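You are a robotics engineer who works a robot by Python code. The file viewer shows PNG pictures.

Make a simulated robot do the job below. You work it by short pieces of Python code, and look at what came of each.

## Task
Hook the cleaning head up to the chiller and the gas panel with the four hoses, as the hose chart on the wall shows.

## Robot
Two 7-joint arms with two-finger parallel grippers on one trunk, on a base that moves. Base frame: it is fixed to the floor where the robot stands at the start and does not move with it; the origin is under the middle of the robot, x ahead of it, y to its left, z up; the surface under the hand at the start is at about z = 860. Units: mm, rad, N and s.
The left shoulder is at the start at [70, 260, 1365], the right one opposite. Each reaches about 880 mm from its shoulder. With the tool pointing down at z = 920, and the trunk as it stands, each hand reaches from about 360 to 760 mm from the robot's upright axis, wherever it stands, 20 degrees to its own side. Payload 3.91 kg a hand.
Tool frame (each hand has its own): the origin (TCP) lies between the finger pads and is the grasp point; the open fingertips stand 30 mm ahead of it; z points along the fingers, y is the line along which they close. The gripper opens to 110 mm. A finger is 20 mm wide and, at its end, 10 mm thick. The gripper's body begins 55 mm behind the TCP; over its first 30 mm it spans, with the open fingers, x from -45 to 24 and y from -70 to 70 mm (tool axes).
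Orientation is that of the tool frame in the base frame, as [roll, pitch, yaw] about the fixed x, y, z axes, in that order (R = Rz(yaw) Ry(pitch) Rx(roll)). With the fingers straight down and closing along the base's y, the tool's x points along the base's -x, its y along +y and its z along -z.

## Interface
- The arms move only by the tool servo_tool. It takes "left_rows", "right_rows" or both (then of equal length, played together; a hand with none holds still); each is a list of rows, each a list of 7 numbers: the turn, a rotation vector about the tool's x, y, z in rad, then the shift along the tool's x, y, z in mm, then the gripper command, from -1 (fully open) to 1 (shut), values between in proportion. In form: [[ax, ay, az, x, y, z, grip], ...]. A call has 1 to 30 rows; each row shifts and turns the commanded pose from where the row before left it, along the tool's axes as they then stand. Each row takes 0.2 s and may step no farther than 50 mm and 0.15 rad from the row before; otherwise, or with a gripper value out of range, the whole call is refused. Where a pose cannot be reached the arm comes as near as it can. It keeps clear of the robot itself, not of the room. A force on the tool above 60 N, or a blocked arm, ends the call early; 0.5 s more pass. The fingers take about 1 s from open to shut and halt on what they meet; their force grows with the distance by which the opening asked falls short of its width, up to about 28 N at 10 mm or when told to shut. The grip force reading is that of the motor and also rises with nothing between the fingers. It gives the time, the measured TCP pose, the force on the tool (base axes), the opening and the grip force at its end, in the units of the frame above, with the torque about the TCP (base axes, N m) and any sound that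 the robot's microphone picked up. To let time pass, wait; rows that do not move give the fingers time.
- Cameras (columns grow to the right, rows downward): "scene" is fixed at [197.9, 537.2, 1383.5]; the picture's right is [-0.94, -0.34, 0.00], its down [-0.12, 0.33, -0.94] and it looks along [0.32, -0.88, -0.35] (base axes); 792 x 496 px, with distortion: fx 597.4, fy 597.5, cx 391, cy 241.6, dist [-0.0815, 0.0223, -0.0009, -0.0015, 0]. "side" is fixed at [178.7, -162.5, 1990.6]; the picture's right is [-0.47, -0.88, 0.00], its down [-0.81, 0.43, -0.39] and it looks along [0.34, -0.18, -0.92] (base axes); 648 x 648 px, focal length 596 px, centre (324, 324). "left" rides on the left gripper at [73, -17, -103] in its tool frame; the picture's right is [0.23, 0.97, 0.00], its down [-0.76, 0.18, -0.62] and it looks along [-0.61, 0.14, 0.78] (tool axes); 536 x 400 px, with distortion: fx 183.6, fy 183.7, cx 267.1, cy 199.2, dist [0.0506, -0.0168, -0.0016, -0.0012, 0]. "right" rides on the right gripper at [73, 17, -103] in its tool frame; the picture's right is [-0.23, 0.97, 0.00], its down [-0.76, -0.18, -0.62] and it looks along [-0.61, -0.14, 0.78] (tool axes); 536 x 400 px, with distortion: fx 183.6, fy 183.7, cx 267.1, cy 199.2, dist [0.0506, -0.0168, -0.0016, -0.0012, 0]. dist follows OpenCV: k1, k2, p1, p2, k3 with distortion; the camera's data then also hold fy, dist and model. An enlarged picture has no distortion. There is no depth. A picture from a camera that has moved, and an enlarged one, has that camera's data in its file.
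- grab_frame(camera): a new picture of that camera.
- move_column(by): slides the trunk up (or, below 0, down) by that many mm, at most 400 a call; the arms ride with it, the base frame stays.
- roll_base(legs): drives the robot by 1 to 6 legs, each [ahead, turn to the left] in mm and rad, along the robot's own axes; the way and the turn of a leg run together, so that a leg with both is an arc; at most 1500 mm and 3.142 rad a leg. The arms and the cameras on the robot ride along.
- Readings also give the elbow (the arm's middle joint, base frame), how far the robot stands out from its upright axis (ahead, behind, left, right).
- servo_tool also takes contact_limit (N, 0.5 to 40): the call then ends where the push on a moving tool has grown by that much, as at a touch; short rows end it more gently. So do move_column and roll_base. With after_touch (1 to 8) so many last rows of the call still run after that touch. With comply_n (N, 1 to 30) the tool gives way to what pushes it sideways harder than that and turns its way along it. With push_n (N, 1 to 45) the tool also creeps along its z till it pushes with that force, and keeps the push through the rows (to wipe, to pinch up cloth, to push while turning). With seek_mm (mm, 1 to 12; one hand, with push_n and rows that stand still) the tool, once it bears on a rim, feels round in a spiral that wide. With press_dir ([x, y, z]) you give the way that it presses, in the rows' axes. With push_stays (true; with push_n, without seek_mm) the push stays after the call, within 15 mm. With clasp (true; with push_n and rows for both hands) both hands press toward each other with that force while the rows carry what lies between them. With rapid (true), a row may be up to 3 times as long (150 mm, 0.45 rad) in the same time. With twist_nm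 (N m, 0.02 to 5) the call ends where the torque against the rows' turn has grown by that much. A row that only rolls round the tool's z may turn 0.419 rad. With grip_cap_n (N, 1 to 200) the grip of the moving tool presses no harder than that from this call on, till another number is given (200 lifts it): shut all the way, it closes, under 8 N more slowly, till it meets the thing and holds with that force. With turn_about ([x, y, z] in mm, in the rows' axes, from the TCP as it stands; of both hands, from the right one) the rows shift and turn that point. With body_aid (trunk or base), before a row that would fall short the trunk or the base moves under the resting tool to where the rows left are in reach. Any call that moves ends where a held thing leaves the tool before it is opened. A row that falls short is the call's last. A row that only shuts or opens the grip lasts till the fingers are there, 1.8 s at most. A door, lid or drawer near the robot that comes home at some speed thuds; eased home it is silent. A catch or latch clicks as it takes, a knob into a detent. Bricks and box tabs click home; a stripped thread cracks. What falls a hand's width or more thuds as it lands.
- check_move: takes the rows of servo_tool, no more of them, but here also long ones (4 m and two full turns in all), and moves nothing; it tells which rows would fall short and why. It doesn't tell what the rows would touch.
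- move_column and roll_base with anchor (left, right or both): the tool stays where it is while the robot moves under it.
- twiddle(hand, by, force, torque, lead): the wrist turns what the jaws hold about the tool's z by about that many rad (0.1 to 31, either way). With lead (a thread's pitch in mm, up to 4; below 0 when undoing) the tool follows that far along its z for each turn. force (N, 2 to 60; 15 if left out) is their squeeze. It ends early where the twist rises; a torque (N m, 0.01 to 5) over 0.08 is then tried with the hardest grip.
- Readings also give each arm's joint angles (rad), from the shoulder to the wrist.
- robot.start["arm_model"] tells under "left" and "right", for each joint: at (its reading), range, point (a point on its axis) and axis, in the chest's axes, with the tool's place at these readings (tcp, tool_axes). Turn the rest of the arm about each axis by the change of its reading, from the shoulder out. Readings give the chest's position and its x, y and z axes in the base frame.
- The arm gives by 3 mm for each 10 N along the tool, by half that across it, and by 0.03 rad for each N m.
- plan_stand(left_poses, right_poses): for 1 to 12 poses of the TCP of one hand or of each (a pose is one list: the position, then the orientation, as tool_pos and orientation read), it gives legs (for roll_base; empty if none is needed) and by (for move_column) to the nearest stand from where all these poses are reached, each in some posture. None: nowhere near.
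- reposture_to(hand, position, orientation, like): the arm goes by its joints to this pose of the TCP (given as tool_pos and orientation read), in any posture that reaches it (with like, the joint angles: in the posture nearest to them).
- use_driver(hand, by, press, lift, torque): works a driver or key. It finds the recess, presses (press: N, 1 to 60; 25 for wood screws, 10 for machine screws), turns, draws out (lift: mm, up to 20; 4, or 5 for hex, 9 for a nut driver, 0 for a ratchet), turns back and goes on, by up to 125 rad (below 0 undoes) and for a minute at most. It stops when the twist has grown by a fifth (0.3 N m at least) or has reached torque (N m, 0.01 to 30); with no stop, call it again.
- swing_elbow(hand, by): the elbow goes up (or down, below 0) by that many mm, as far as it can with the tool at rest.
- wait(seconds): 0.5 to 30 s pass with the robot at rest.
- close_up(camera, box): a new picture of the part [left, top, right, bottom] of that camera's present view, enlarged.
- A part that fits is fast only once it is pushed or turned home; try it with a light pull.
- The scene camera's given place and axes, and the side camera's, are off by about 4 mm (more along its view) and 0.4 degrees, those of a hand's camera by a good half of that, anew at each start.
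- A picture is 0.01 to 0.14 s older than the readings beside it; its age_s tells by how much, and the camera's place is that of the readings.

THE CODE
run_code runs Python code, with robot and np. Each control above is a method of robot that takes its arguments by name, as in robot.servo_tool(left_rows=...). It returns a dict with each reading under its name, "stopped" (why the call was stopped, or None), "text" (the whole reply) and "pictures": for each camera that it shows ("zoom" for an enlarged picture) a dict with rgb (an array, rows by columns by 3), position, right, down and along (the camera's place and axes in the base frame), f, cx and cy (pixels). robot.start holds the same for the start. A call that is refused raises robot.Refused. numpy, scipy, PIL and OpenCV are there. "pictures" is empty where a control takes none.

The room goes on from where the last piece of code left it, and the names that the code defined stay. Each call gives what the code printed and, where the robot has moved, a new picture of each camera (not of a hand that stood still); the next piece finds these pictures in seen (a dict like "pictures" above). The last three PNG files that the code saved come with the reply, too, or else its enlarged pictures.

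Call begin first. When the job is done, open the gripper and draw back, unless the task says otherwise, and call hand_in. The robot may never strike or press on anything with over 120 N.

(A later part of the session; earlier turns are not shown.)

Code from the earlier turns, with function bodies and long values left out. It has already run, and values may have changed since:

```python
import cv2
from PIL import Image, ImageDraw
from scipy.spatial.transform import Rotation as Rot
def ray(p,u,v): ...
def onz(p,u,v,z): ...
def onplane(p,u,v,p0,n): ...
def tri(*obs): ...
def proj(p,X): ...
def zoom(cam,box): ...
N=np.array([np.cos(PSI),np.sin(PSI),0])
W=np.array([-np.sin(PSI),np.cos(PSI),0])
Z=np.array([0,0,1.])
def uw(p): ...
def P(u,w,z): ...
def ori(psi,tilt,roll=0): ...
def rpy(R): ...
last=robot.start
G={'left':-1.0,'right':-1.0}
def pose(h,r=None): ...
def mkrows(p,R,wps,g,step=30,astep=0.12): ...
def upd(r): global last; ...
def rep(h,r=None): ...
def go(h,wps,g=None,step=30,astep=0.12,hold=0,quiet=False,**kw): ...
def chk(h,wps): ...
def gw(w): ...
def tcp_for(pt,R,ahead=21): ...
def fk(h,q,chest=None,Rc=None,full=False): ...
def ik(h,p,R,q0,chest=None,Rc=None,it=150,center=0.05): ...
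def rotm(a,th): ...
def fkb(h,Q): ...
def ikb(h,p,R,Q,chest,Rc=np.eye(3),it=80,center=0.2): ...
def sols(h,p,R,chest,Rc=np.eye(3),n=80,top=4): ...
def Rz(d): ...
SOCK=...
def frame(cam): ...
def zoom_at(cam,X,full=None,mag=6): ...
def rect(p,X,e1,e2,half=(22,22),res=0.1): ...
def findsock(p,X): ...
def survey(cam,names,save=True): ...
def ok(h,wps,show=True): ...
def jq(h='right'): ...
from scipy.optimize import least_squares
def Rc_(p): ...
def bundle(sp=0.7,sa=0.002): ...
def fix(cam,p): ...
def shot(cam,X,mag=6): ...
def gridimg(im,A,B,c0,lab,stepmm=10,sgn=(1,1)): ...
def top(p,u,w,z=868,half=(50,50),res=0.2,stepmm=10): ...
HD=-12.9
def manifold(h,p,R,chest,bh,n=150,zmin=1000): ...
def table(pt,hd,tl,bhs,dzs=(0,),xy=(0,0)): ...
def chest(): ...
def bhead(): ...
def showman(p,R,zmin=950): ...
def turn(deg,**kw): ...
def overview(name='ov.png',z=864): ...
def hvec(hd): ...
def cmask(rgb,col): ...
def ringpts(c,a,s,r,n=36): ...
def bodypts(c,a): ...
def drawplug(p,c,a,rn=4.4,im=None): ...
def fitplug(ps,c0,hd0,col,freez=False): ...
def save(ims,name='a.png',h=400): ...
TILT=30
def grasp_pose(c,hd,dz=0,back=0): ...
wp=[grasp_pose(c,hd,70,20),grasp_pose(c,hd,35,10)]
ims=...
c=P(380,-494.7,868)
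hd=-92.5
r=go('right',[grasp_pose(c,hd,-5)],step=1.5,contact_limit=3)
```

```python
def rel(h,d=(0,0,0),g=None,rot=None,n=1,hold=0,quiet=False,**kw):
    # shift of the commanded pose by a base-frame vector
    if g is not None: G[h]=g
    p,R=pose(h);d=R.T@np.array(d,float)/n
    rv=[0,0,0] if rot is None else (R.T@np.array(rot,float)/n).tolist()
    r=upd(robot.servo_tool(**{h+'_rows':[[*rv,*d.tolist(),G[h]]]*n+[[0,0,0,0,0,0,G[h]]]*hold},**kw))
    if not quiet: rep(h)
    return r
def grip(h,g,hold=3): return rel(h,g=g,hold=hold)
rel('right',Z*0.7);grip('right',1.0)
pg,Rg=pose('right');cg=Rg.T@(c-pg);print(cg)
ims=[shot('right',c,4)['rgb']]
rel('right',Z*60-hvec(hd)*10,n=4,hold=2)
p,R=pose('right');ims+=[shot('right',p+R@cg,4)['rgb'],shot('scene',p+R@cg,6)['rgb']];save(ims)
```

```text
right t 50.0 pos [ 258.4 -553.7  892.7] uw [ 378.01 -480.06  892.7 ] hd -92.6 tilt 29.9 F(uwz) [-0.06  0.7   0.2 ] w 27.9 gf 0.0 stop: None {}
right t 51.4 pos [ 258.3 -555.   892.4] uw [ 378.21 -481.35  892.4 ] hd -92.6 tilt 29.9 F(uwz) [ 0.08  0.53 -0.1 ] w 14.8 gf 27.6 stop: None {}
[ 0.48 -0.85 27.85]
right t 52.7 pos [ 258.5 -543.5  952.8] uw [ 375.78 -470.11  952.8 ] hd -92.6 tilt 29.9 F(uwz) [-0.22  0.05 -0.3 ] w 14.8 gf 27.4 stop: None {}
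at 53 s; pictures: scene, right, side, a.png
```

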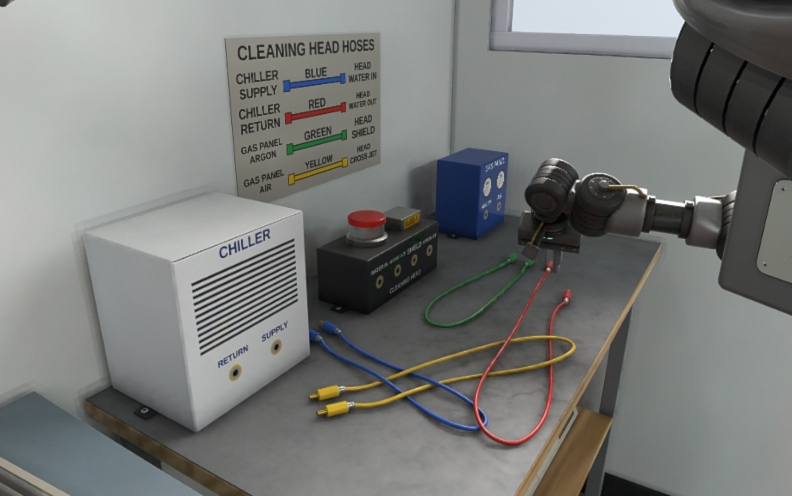

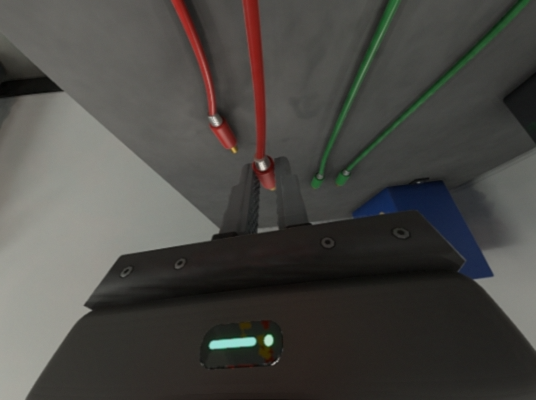

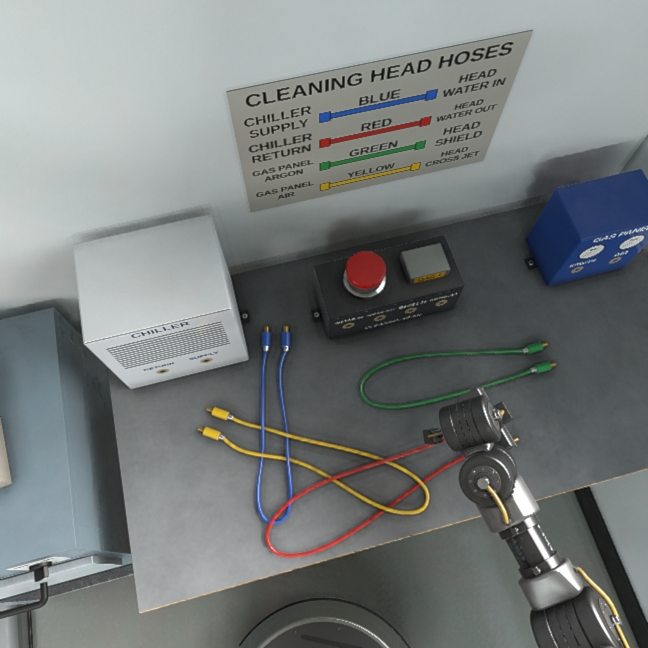

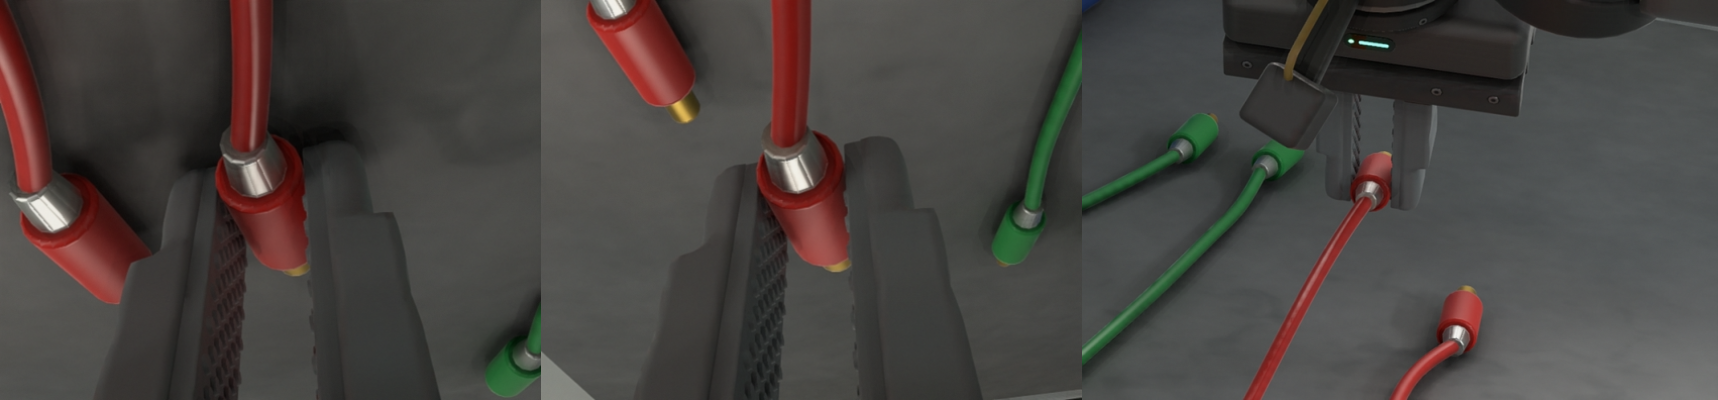

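```python
wp=[(P(400,-450,1000),ori(-75,35))]
if ok('right',wp): go('right',wp,step=12,astep=0.06);jq()
turn(-15);rep('right')
```

```text
right t 54.4 pos [ 288.4 -530.1  999.5] uw [ 401.83 -450.24  999.5 ] hd -74.9 tilt 35.1 F(uwz) [ 0.05 -0.19  0.2 ] w 14.8 gf 28.2 stop: None {}
  q [0.724, 0.159, -0.833, 1.438, 0.094, -1.717, 1.22] elbow [  56.33 -442.94 1096.4 ] chest [-121.5, -0.1, 1363.7]
turn None [-119.5, -0.8, -0.264] -15.2
right t 57.7 pos [ 463.9 -323.8  997.8] uw [ 525.58 -209.31  997.8 ] hd -51.0 tilt 35.1 F(uwz) [0.37 0.6  0.2 ] w 14.8 gf 27.7 stop: None {}
at 58 s; pictures: scene, right, left, side
```

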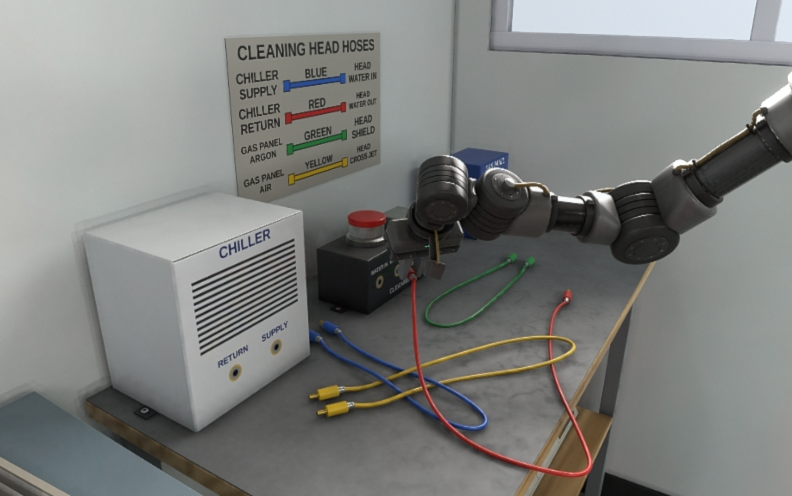

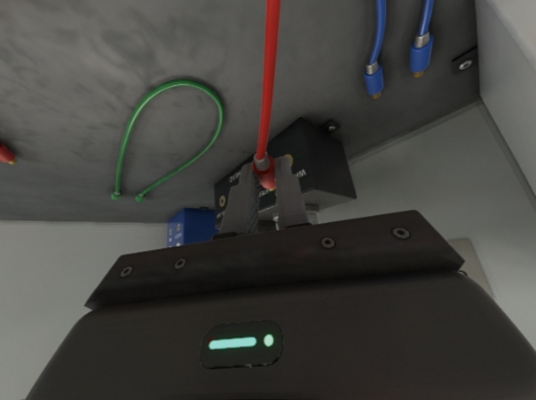

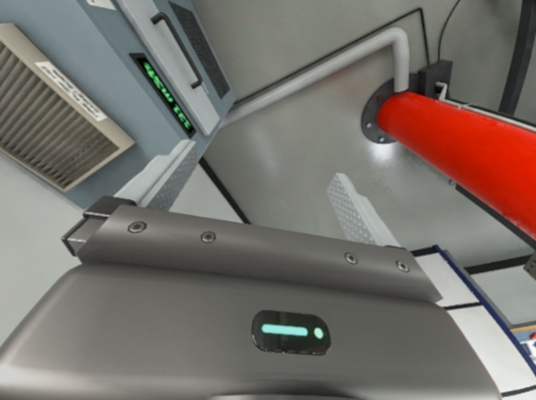

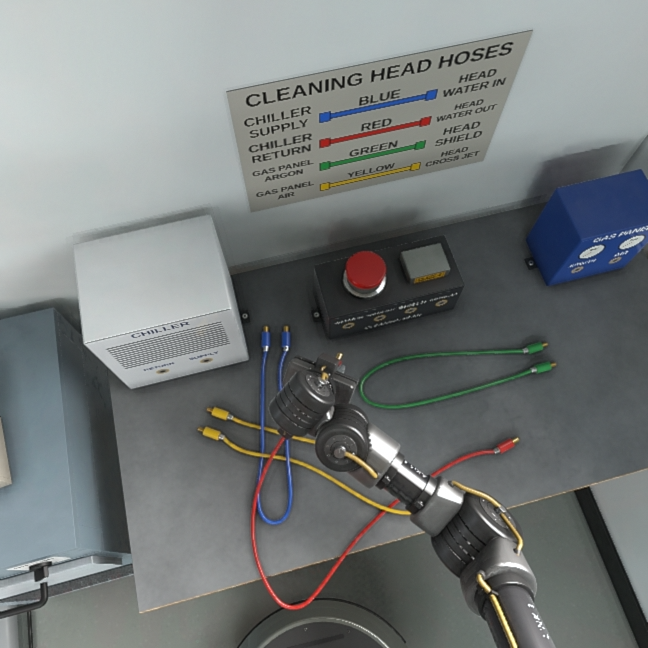

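```python
turn(10);rep('right');jq()
AX=hvec(HD)
def ins_pose(nm,gap,dw=0,dz=0,tilt=TILT,hd=HD):
    # gap: from nipple tip to panel
    R=ori(hd,tilt);c=SOCK[nm]-AX*(27+gap)+W*dw+Z*dz
    return c-R@CG,R
CG=np.array([0.5,0,27.9])
wp=[ins_pose('ret',45,dz=30),ins_pose('ret',30)]
if ok('right',wp+[ins_pose('ret',-15)]):
    go('right',wp,step=12,astep=0.06,hold=2);jq()
    p,R=pose('right');X=p+R@CG+AX*25
    zr,zs=shot('right',X,4),shot('scene',X,6)
    save([drawplug(z,p+R@CG,R@np.array([-np.cos(np.radians(30)),0,0.5])) for z in (zr,zs)],h=500)
```

```text
turn None [-119.9, 0.7, 0.174] 10.1
right t 60.6 pos [547.8 -42.2 998.5] uw [542.96  84.01 998.5 ] hd -25.7 tilt 35.1 F(uwz) [0.32 0.38 0.1 ] w 14.8 gf 28.2 stop: None {}
  q [0.721, 0.161, -0.827, 1.442, 0.093, -1.712, 1.211] elbow [ 303.78 -168.38 1095.8 ] chest [-120.1, -0.1, 1364.9]
right t 62.6 pos [566.9 -39.7 940.7] uw [560.99  90.8  940.7 ] hd -12.8 tilt 30.0 F(uwz) [ 0.1   0.02 -0.1 ] w 14.8 gf 27.7 stop: None {}
  q [0.635, 0.098, -0.618, 1.279, -0.019, -1.456, 0.967] elbow [ 282.83 -162.3  1076.3 ] chest [-120.3, -0.2, 1364.9]
at 63 s; pictures: scene, right, left, side, a.png
```

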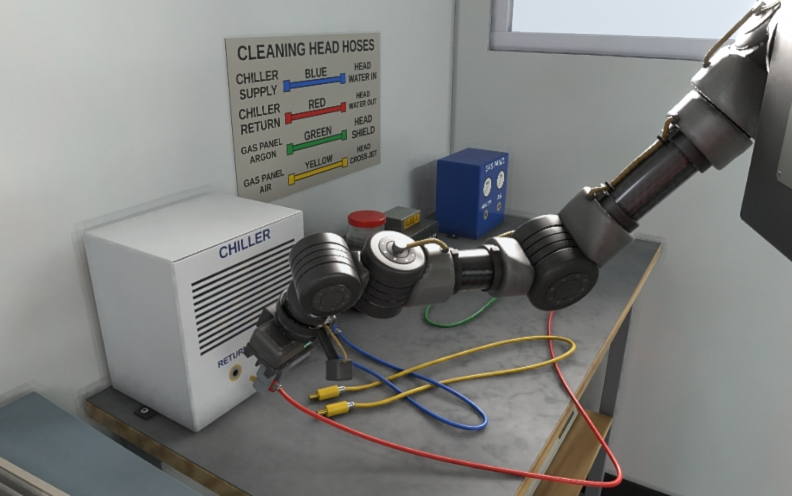

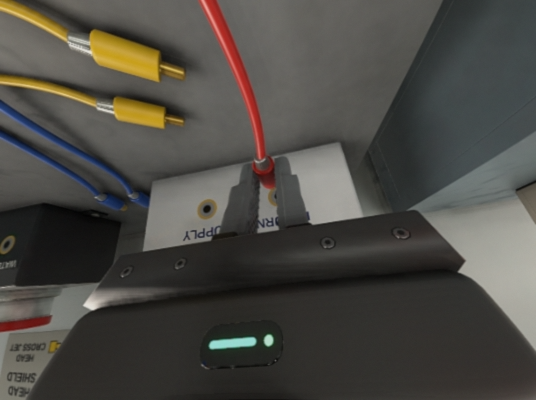

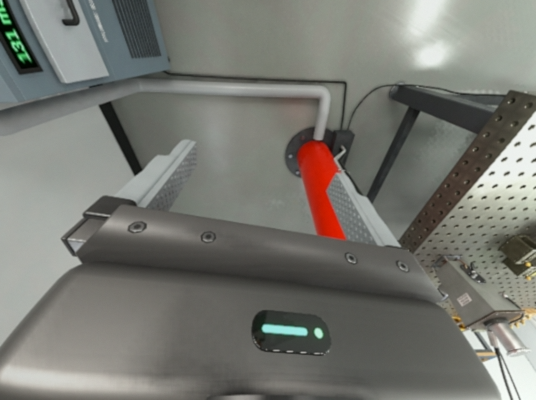

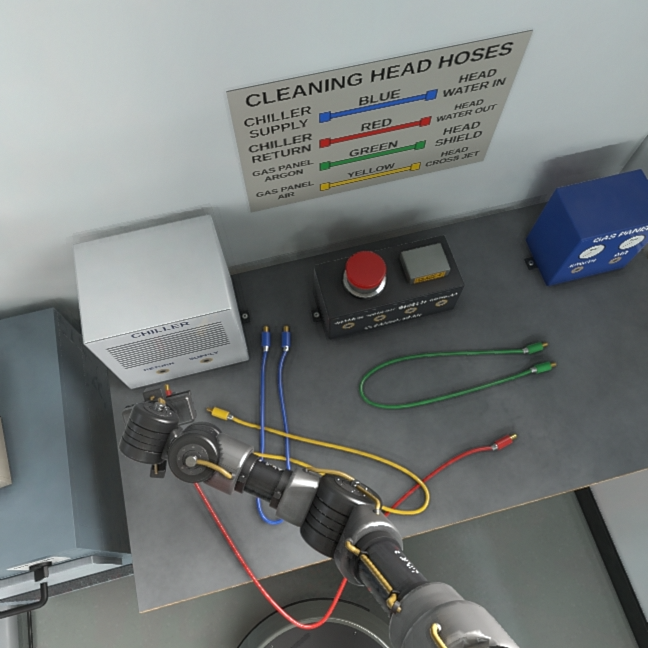

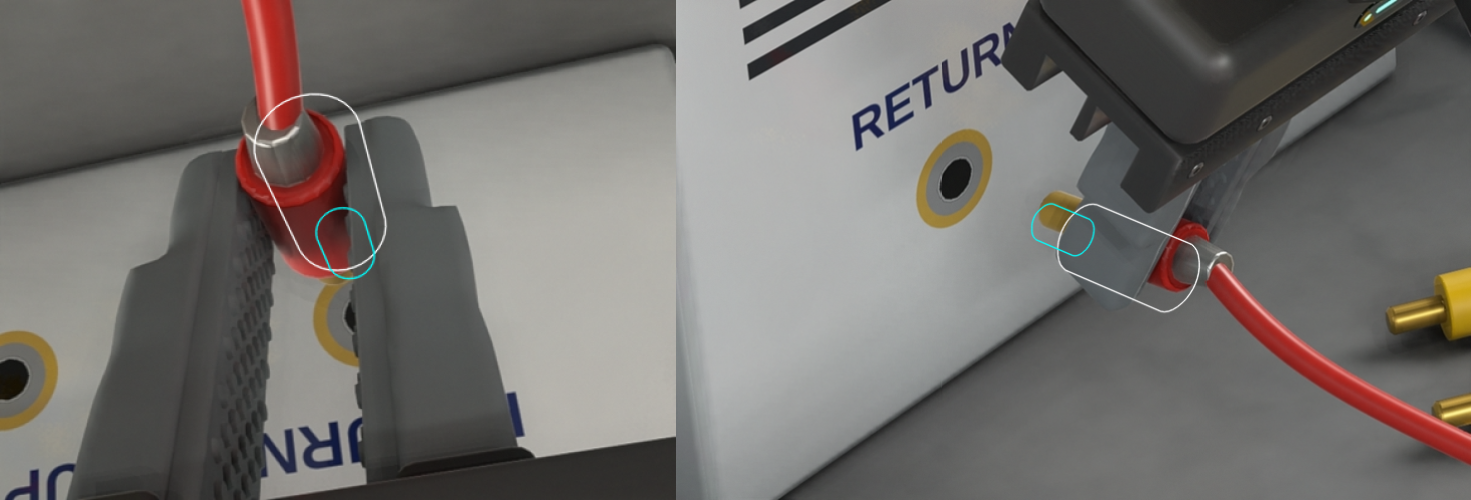

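```python
tp,tR=pose('right');fr=frame('right');print(tR.T@(fr['position']-tp),np.degrees(Rot.from_matrix(tR.T@Rc_(fr)).as_rotvec()))
zd=shot('side',X,6);zs=shot('scene',X,6)
def sideview(p,u,w,z,half=(30,25),res=0.1):
    im,A,B=rect(p,P(u,w,z),-N,-Z,half,res);return gridimg(im,A,B,(u,z),'',5,(-1,-1))
save([top(zd,605,89.6,916,half=(25,35),res=0.1,stepmm=5),sideview(zs,605,89.6,916,half=(35,35))],h=700)
r=upd(robot.wait(seconds=1));rep('right')
tp,tR=pose('right');fr=frame('right');print(tR.T@(fr['position']-tp),np.degrees(Rot.from_matrix(tR.T@Rc_(fr)).as_rotvec()))
```

```text
[  73.26   16.23 -102.47] [-27.36 -34.83  98.69]
right t 63.6 pos [567.  -39.4 940.7] uw [561.02  91.12 940.7 ] hd -12.8 tilt 30.0 F(uwz) [ 0.23 -0.56 -0.4 ] w 14.8 gf 28.1 stop: None {}
[  73.26   16.23 -102.47] [-27.35 -34.82  98.69]
at 64 s; pictures: scene, side, a.png
```

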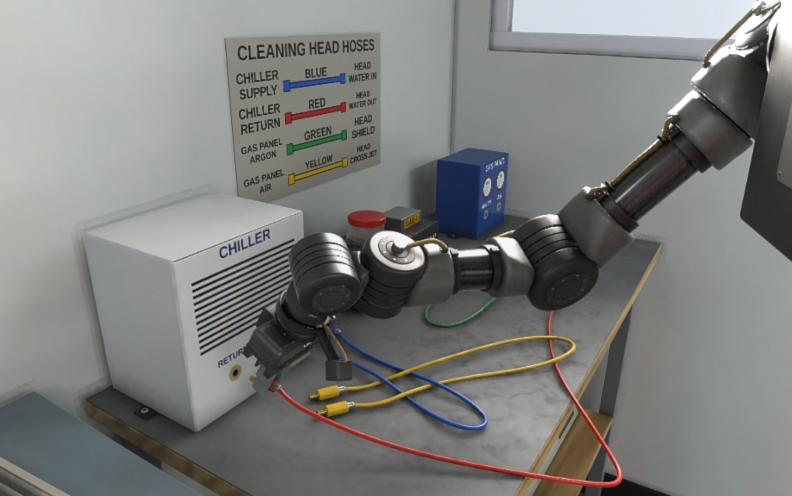

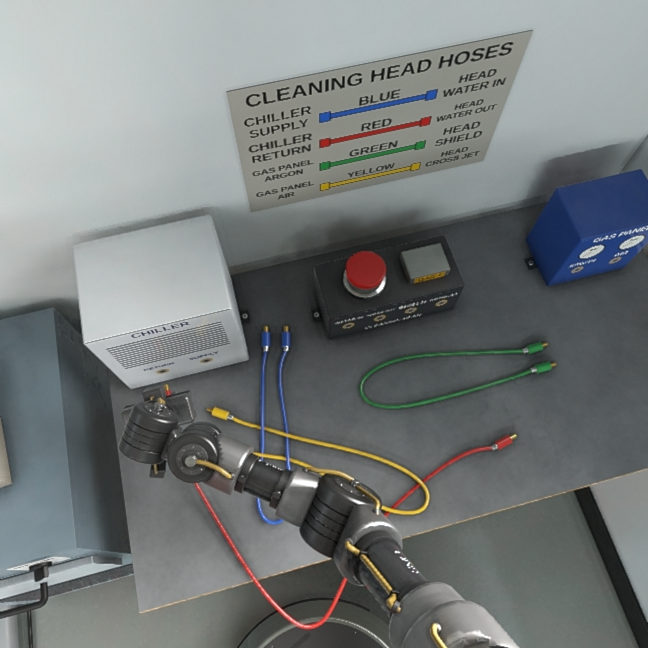

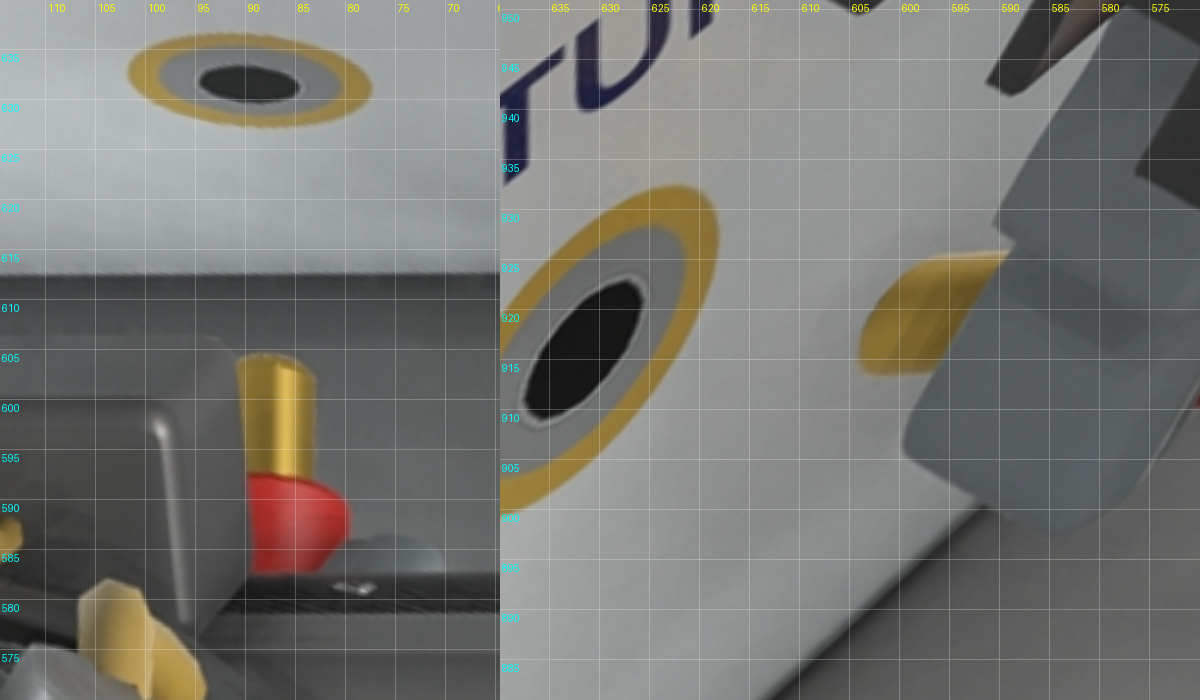

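```python
rel('right',AX*24+W*2-Z*1.5,n=4,hold=2)
def look(nm,gap=4,name='a.png'):
    X=SOCK[nm]-AX*(gap+6);u,w,z=uw(X)
    zd=shot('side',X,6);zs=shot('scene',X,6);zr=shot('right',X-AX*10,5)
    save([top(zd,u-5,w,z,half=(20,30),res=0.1,stepmm=5),sideview(zs,u-5,w,z,half=(30,30)),zr['rgb'][::-1,::-1][:,100:440].copy()],name,h=600)
    return zd,zs,zr
look('ret');print(uw(SOCK['ret']))
```

```text
right t 65.0 pos [589.9 -43.3 939.2] uw [584.2   92.55 939.2 ] hd -12.8 tilt 30.0 F(uwz) [ 0.54  0.33 -0.4 ] w 14.8 gf 28.3 stop: None {}
[631.93  89.62 916.06]
at 65 s; pictures: scene, right, side, a.png
```

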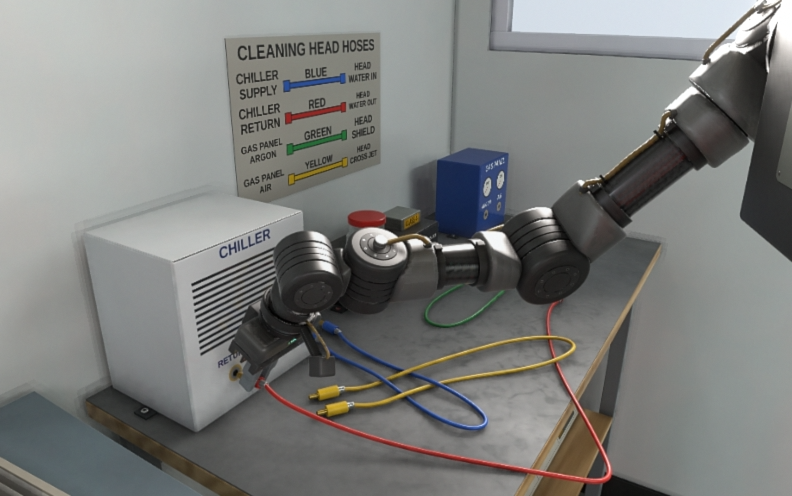

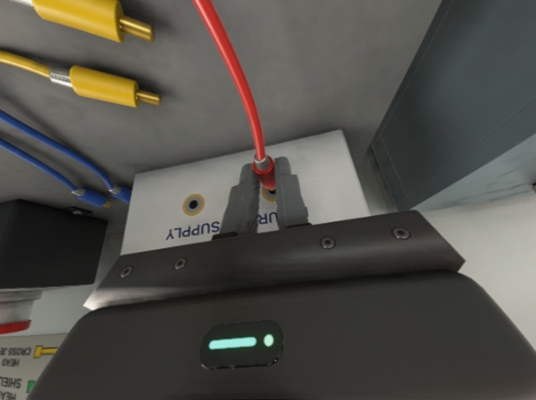

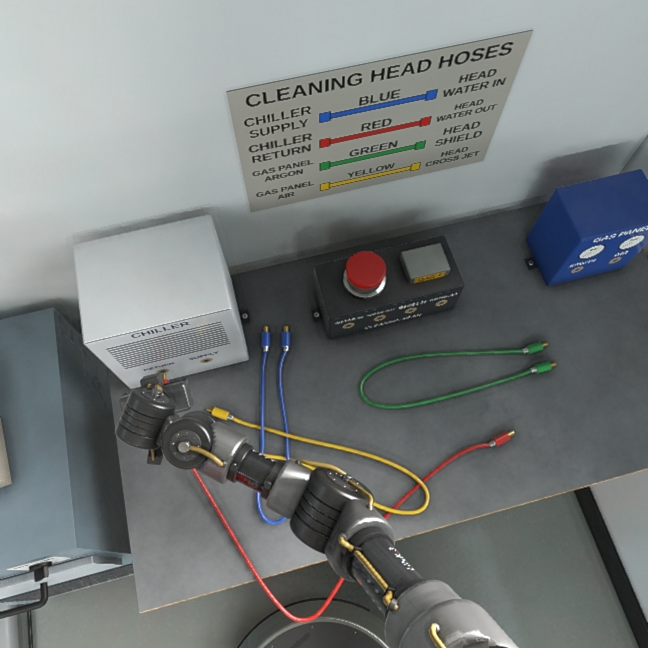

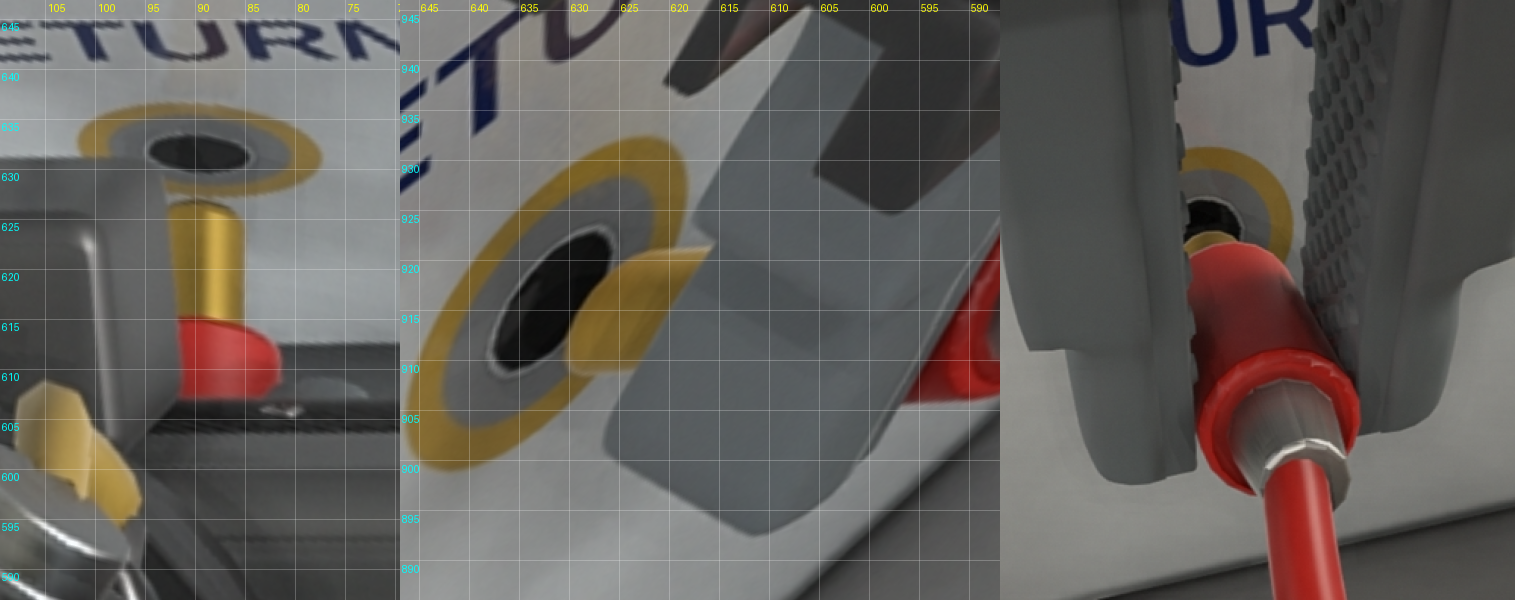

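```python
rel('right',Z*0.8,hold=1)
def push(n,step=2,lim=12,fmax=22):
    for i in range(n):
        r=rel('right',AX*step,n=2,hold=2,quiet=True,contact_limit=lim)
        p,R=pose('right');F=uw(np.array(r['right_force']))
        ex=[l for l in r['text'].split('\n') if any(k in l.lower() for k in('sound','click','hear','stopped','slid','left the'))]
        print(uw(p),'F',F,'T',r['right_torque'],'w',r['right_width'],ex)
        if r['stopped'] or np.linalg.norm(F)>fmax or ex: break
    return r
r=push(10);look('ret',0);
```

```text
right t 65.4 pos [589.3 -45.  940.3] uw [584.01  90.76 940.3 ] hd -12.8 tilt 30.0 F(uwz) [ 0.06 -0.7  -0.2 ] w 14.8 gf 27.8 stop: None {}
[586.16  90.75 940.7 ] F [ 0.01  0.82 -0.3 ] T [-0.02, -0.03, 0.0] w 14.8 []
[586.92  91.03 939.9 ] F [-0.29  0.34 -0.9 ] T [0.0, -0.03, 0.04] w 14.8 []
[589.92  92.25 940.3 ] F [ 1.14 -0.04 -1.2 ] T [-0.03, 0.0, 0.02] w 14.8 []
[592.28  90.95 939.9 ] F [-1.7  -0.19 -1.9 ] T [0.06, 0.06, 0.06] w 14.8 []
[593.56  92.07 939.8 ] F [-3.02 -0.71 -1.1 ] T [0.06, 0.09, 0.04] w 14.8 []
[593.93  90.93 940.  ] F [-3.65  2.43 -2.3 ] T [0.09, 0.18, 0.09] w 14.8 []
[594.59  91.18 939.5 ] F [-5.59  0.64 -1.7 ] T [0.07, 0.2, 0.09] w 14.8 []
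[597.57  91.16 939.6 ] F [-4.51  1.72 -1.8 ] T [0.09, 0.14, 0.09] w 14.8 []
[597.77  91.21 939.7 ] F [-8.51  0.37 -0.9 ] T [0.1, 0.18, 0.04] w 14.8 []
[598.32  91.03 939.8 ] F [-11.75   1.04  -2.3 ] T [0.14, 0.28, 0.05] w 14.8 []
at 75 s; pictures: scene, right, side, a.png
```

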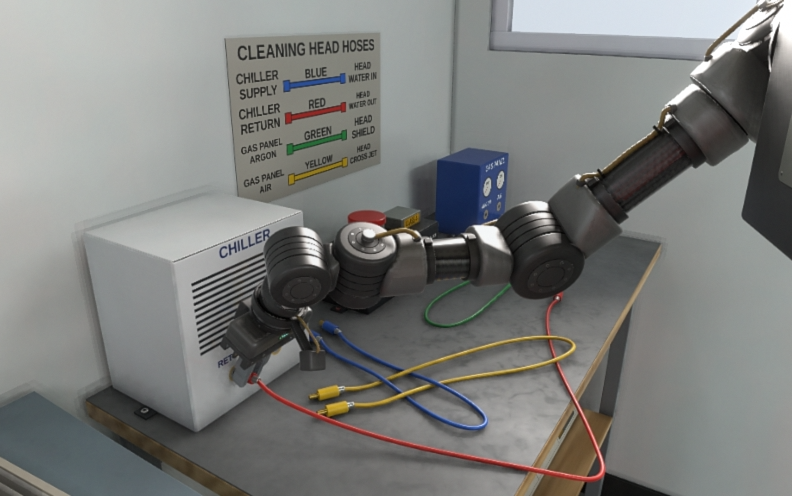

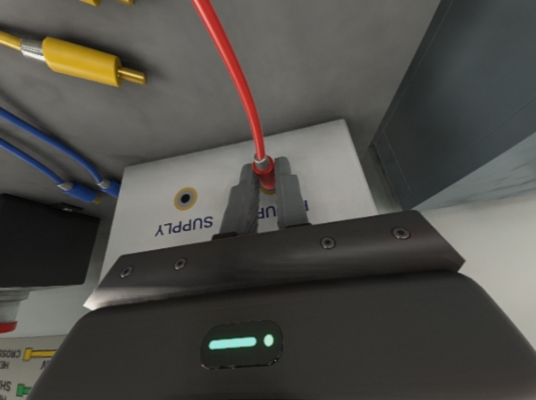

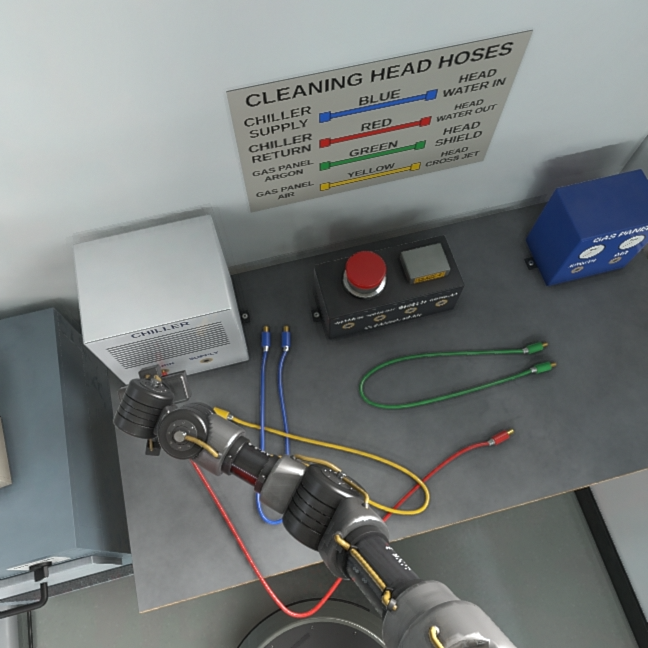

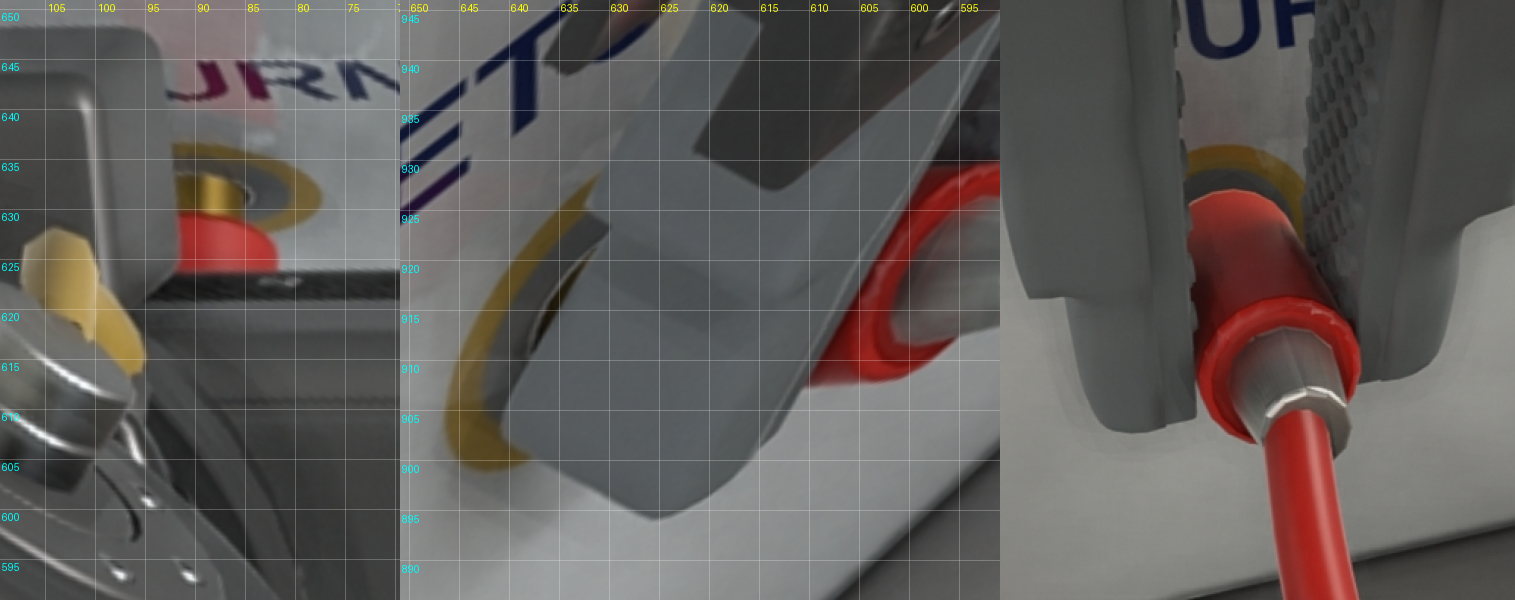

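```python
r=push(8,step=1.5,fmax=28);print(r['text']);look('ret',0);
```

```text
[598.58  92.12 939.5 ] F [-14.72   0.14  -2.  ] T [0.09, 0.38, -0.01] w 14.8 []
[599.15  91.43 941.1 ] F [-19.42  -0.86  -1.7 ] T [0.07, 0.39, -0.01] w 14.8 []
[599.56  91.43 941.1 ] F [-21.57  -2.18  -1.7 ] T [0.07, 0.46, -0.04] w 14.8 []
[601.36  91.64 941.  ] F [-21.91  -0.72  -3.3 ] T [0.07, 0.45, 0.0] w 14.8 []
[602.97  91.81 940.7 ] F [-20.26  -2.08  -2.4 ] T [0.04, 0.39, -0.07] w 14.8 ['heard: snap']
t: 80.4
left_tool_pos: [-52.1, 723.8, 1288.1]
left_orientation: [-3.133, 0.001, -2.001]
left_force: [0.9, 0.4, 0.2]
left_mean force: [-0.16, 0.17, 0.27]
left_torque: [-0.01, 0.0, -0.01]
left_width: 109.9
left_grip_force: 0.0
left_joint angles: [0.408, 2.304, -0.756, 1.747, -1.211, 0.611, 2.405]
left_elbow: [-222.5, 545.9, 1591.0]
right_tool_pos: [608.0, -48.3, 940.7]
right_orientation: [-3.133, 0.507, 2.919]
right_force: [-20.2, 2.6, -2.4]
right_mean force: [-19.97, 3.17, -2.58]
right_torque: [0.04, 0.39, -0.07]
right_width: 14.8
right_grip_force: 28.0
right_joint angles: [0.735, 0.054, -0.546, 1.049, -0.052, -1.347, 0.916]
right_elbow: [262.7, -201.0, 1100.7]
right joints allow a turn about the tool's z of: [2.618, -6.109]
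trunk travel left (down, up): [-874.0, 66.0]
robot x, y, heading: [-119.9, 0.7, 0.174]
stands out: [738.0, 284.0, 752.0, 340.0]
chest position: [-125.3, 1.7, 1364.7]
chest axes: [[0.9844, 0.1758, 0.0023], [-0.1758, 0.9844, -0.001], [-0.0025, 0.0006, 1.0]]
heard: snap
at 80 s; pictures: scene, right, side, a.png
```

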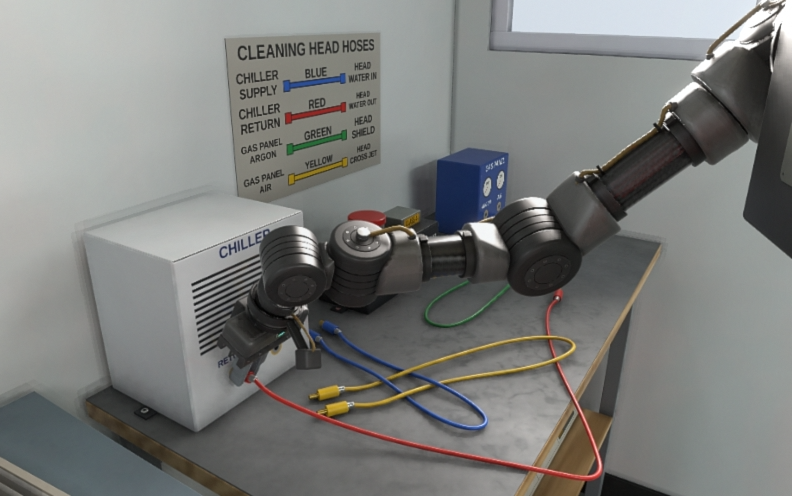

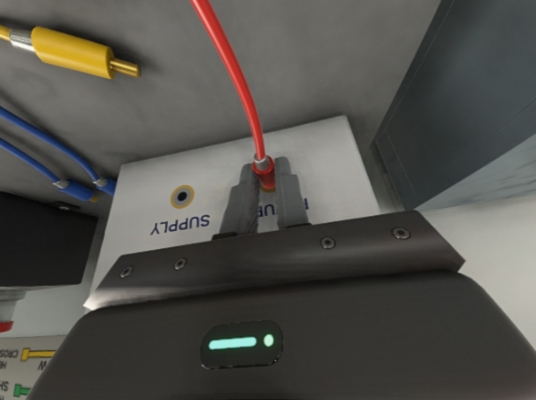

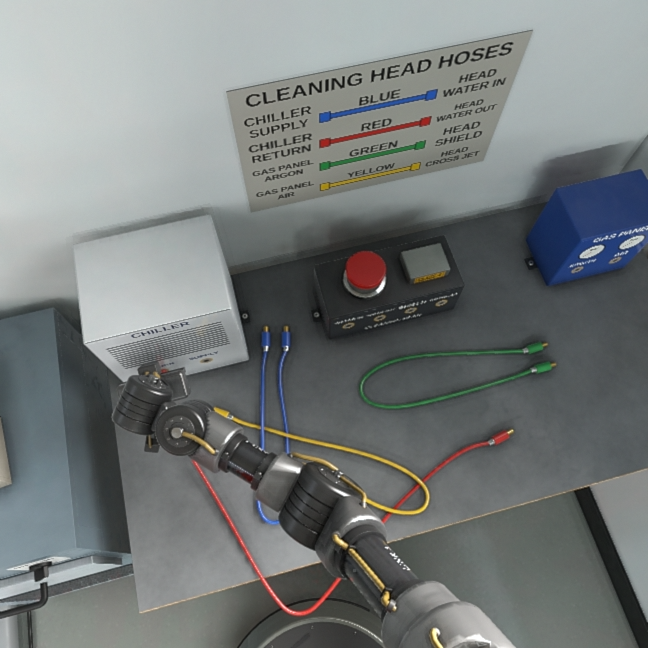

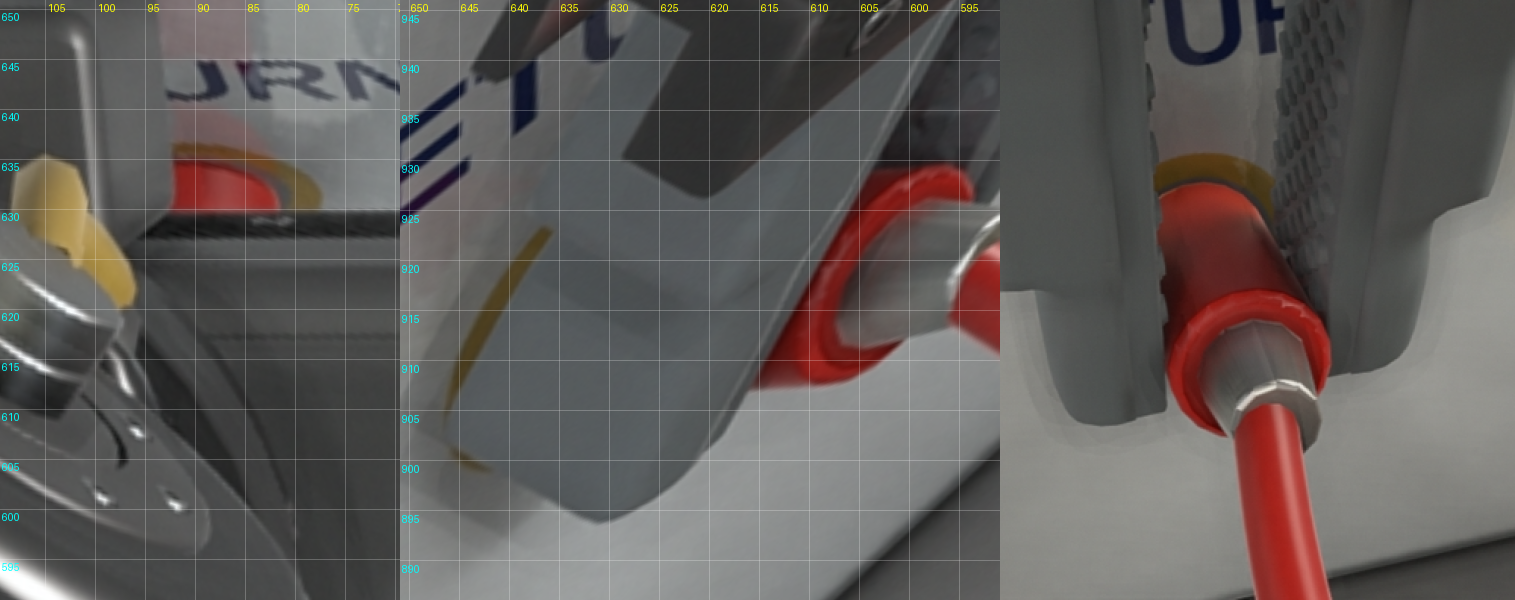

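```python
def mF(r=None): r=r or last;return uw(np.array(r.get('right_mean force',r['right_force'])))
def heard(r): return [l for l in r['text'].split('\n') if any(k in l.lower() for k in('heard','stopped','slid','left the','out of reach'))]
def pulltest(fp=5):
    for i in range(25):
        F=mF();st=3 if F[0]<-8 else 1
        r=rel('right',-AX*st,hold=3,quiet=True);F=mF();print(' pull',uw(pose('right')[0]),F,heard(r))
        if F[0]>fp or heard(r): break
    held=F[0]>fp
    if held: rel('right',AX*F[0]*0.42,hold=3,quiet=True);print(' rest',mF())
    return held
def release(wd=30):
    grip('right',gw(wd));rel('right',-AX*25+Z*45,n=4);rel('right',-AX*20+Z*20,n=2,hold=1)
if pulltest():
    release()
    save([shot('scene',SOCK['ret']-AX*20,6)['rgb'],shot('side',SOCK['ret']-AX*20,6)['rgb'],shot('right',SOCK['ret']-AX*20,4)['rgb']])
```

```text
pull [603.21  91.66 940.5 ] [-14.94  -0.98  -2.83] []
 pull [603.11  91.64 940.3 ] [-7.82  0.53 -2.28] []
 pull [603.01  91.62 940.3 ] [-6.11 -0.51 -1.91] []
 pull [603.01  91.62 940.2 ] [-4.47  0.24 -2.17] []
 pull [604.28  91.92 939.1 ] [ 0.25  1.01 -2.74] []
 pull [604.18  91.89 939.  ] [ 4.03  0.91 -1.8 ] []
 pull [604.1   91.77 938.9 ] [ 6.29  1.72 -2.58] []
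 rest [-0.29  0.05 -2.5 ]
right t 88.8 pos [607.6 -47.5 940.7] uw [602.39  92.5  940.7 ] hd -12.9 tilt 30.1 F(uwz) [ 0.91  0.52 -0.2 ] w 29.3 gf 0.1 stop: None {}
right t 90.0 pos [583.4 -44.4 984.1] uw [578.12  89.99 984.1 ] hd -12.9 tilt 30.1 F(uwz) [ 0.34  0.29 -0.7 ] w 29.3 gf 0.1 stop: None {}
right t 91.0 pos [ 564.5  -37.8 1004.8] uw [ 558.22   92.1  1004.8 ] hd -12.9 tilt 30.1 F(uwz) [ 0.92 -0.4  -0.6 ] w 29.3 gf 0.1 stop: None {}
at 91 s; pictures: scene, right, left, side, a.png
```

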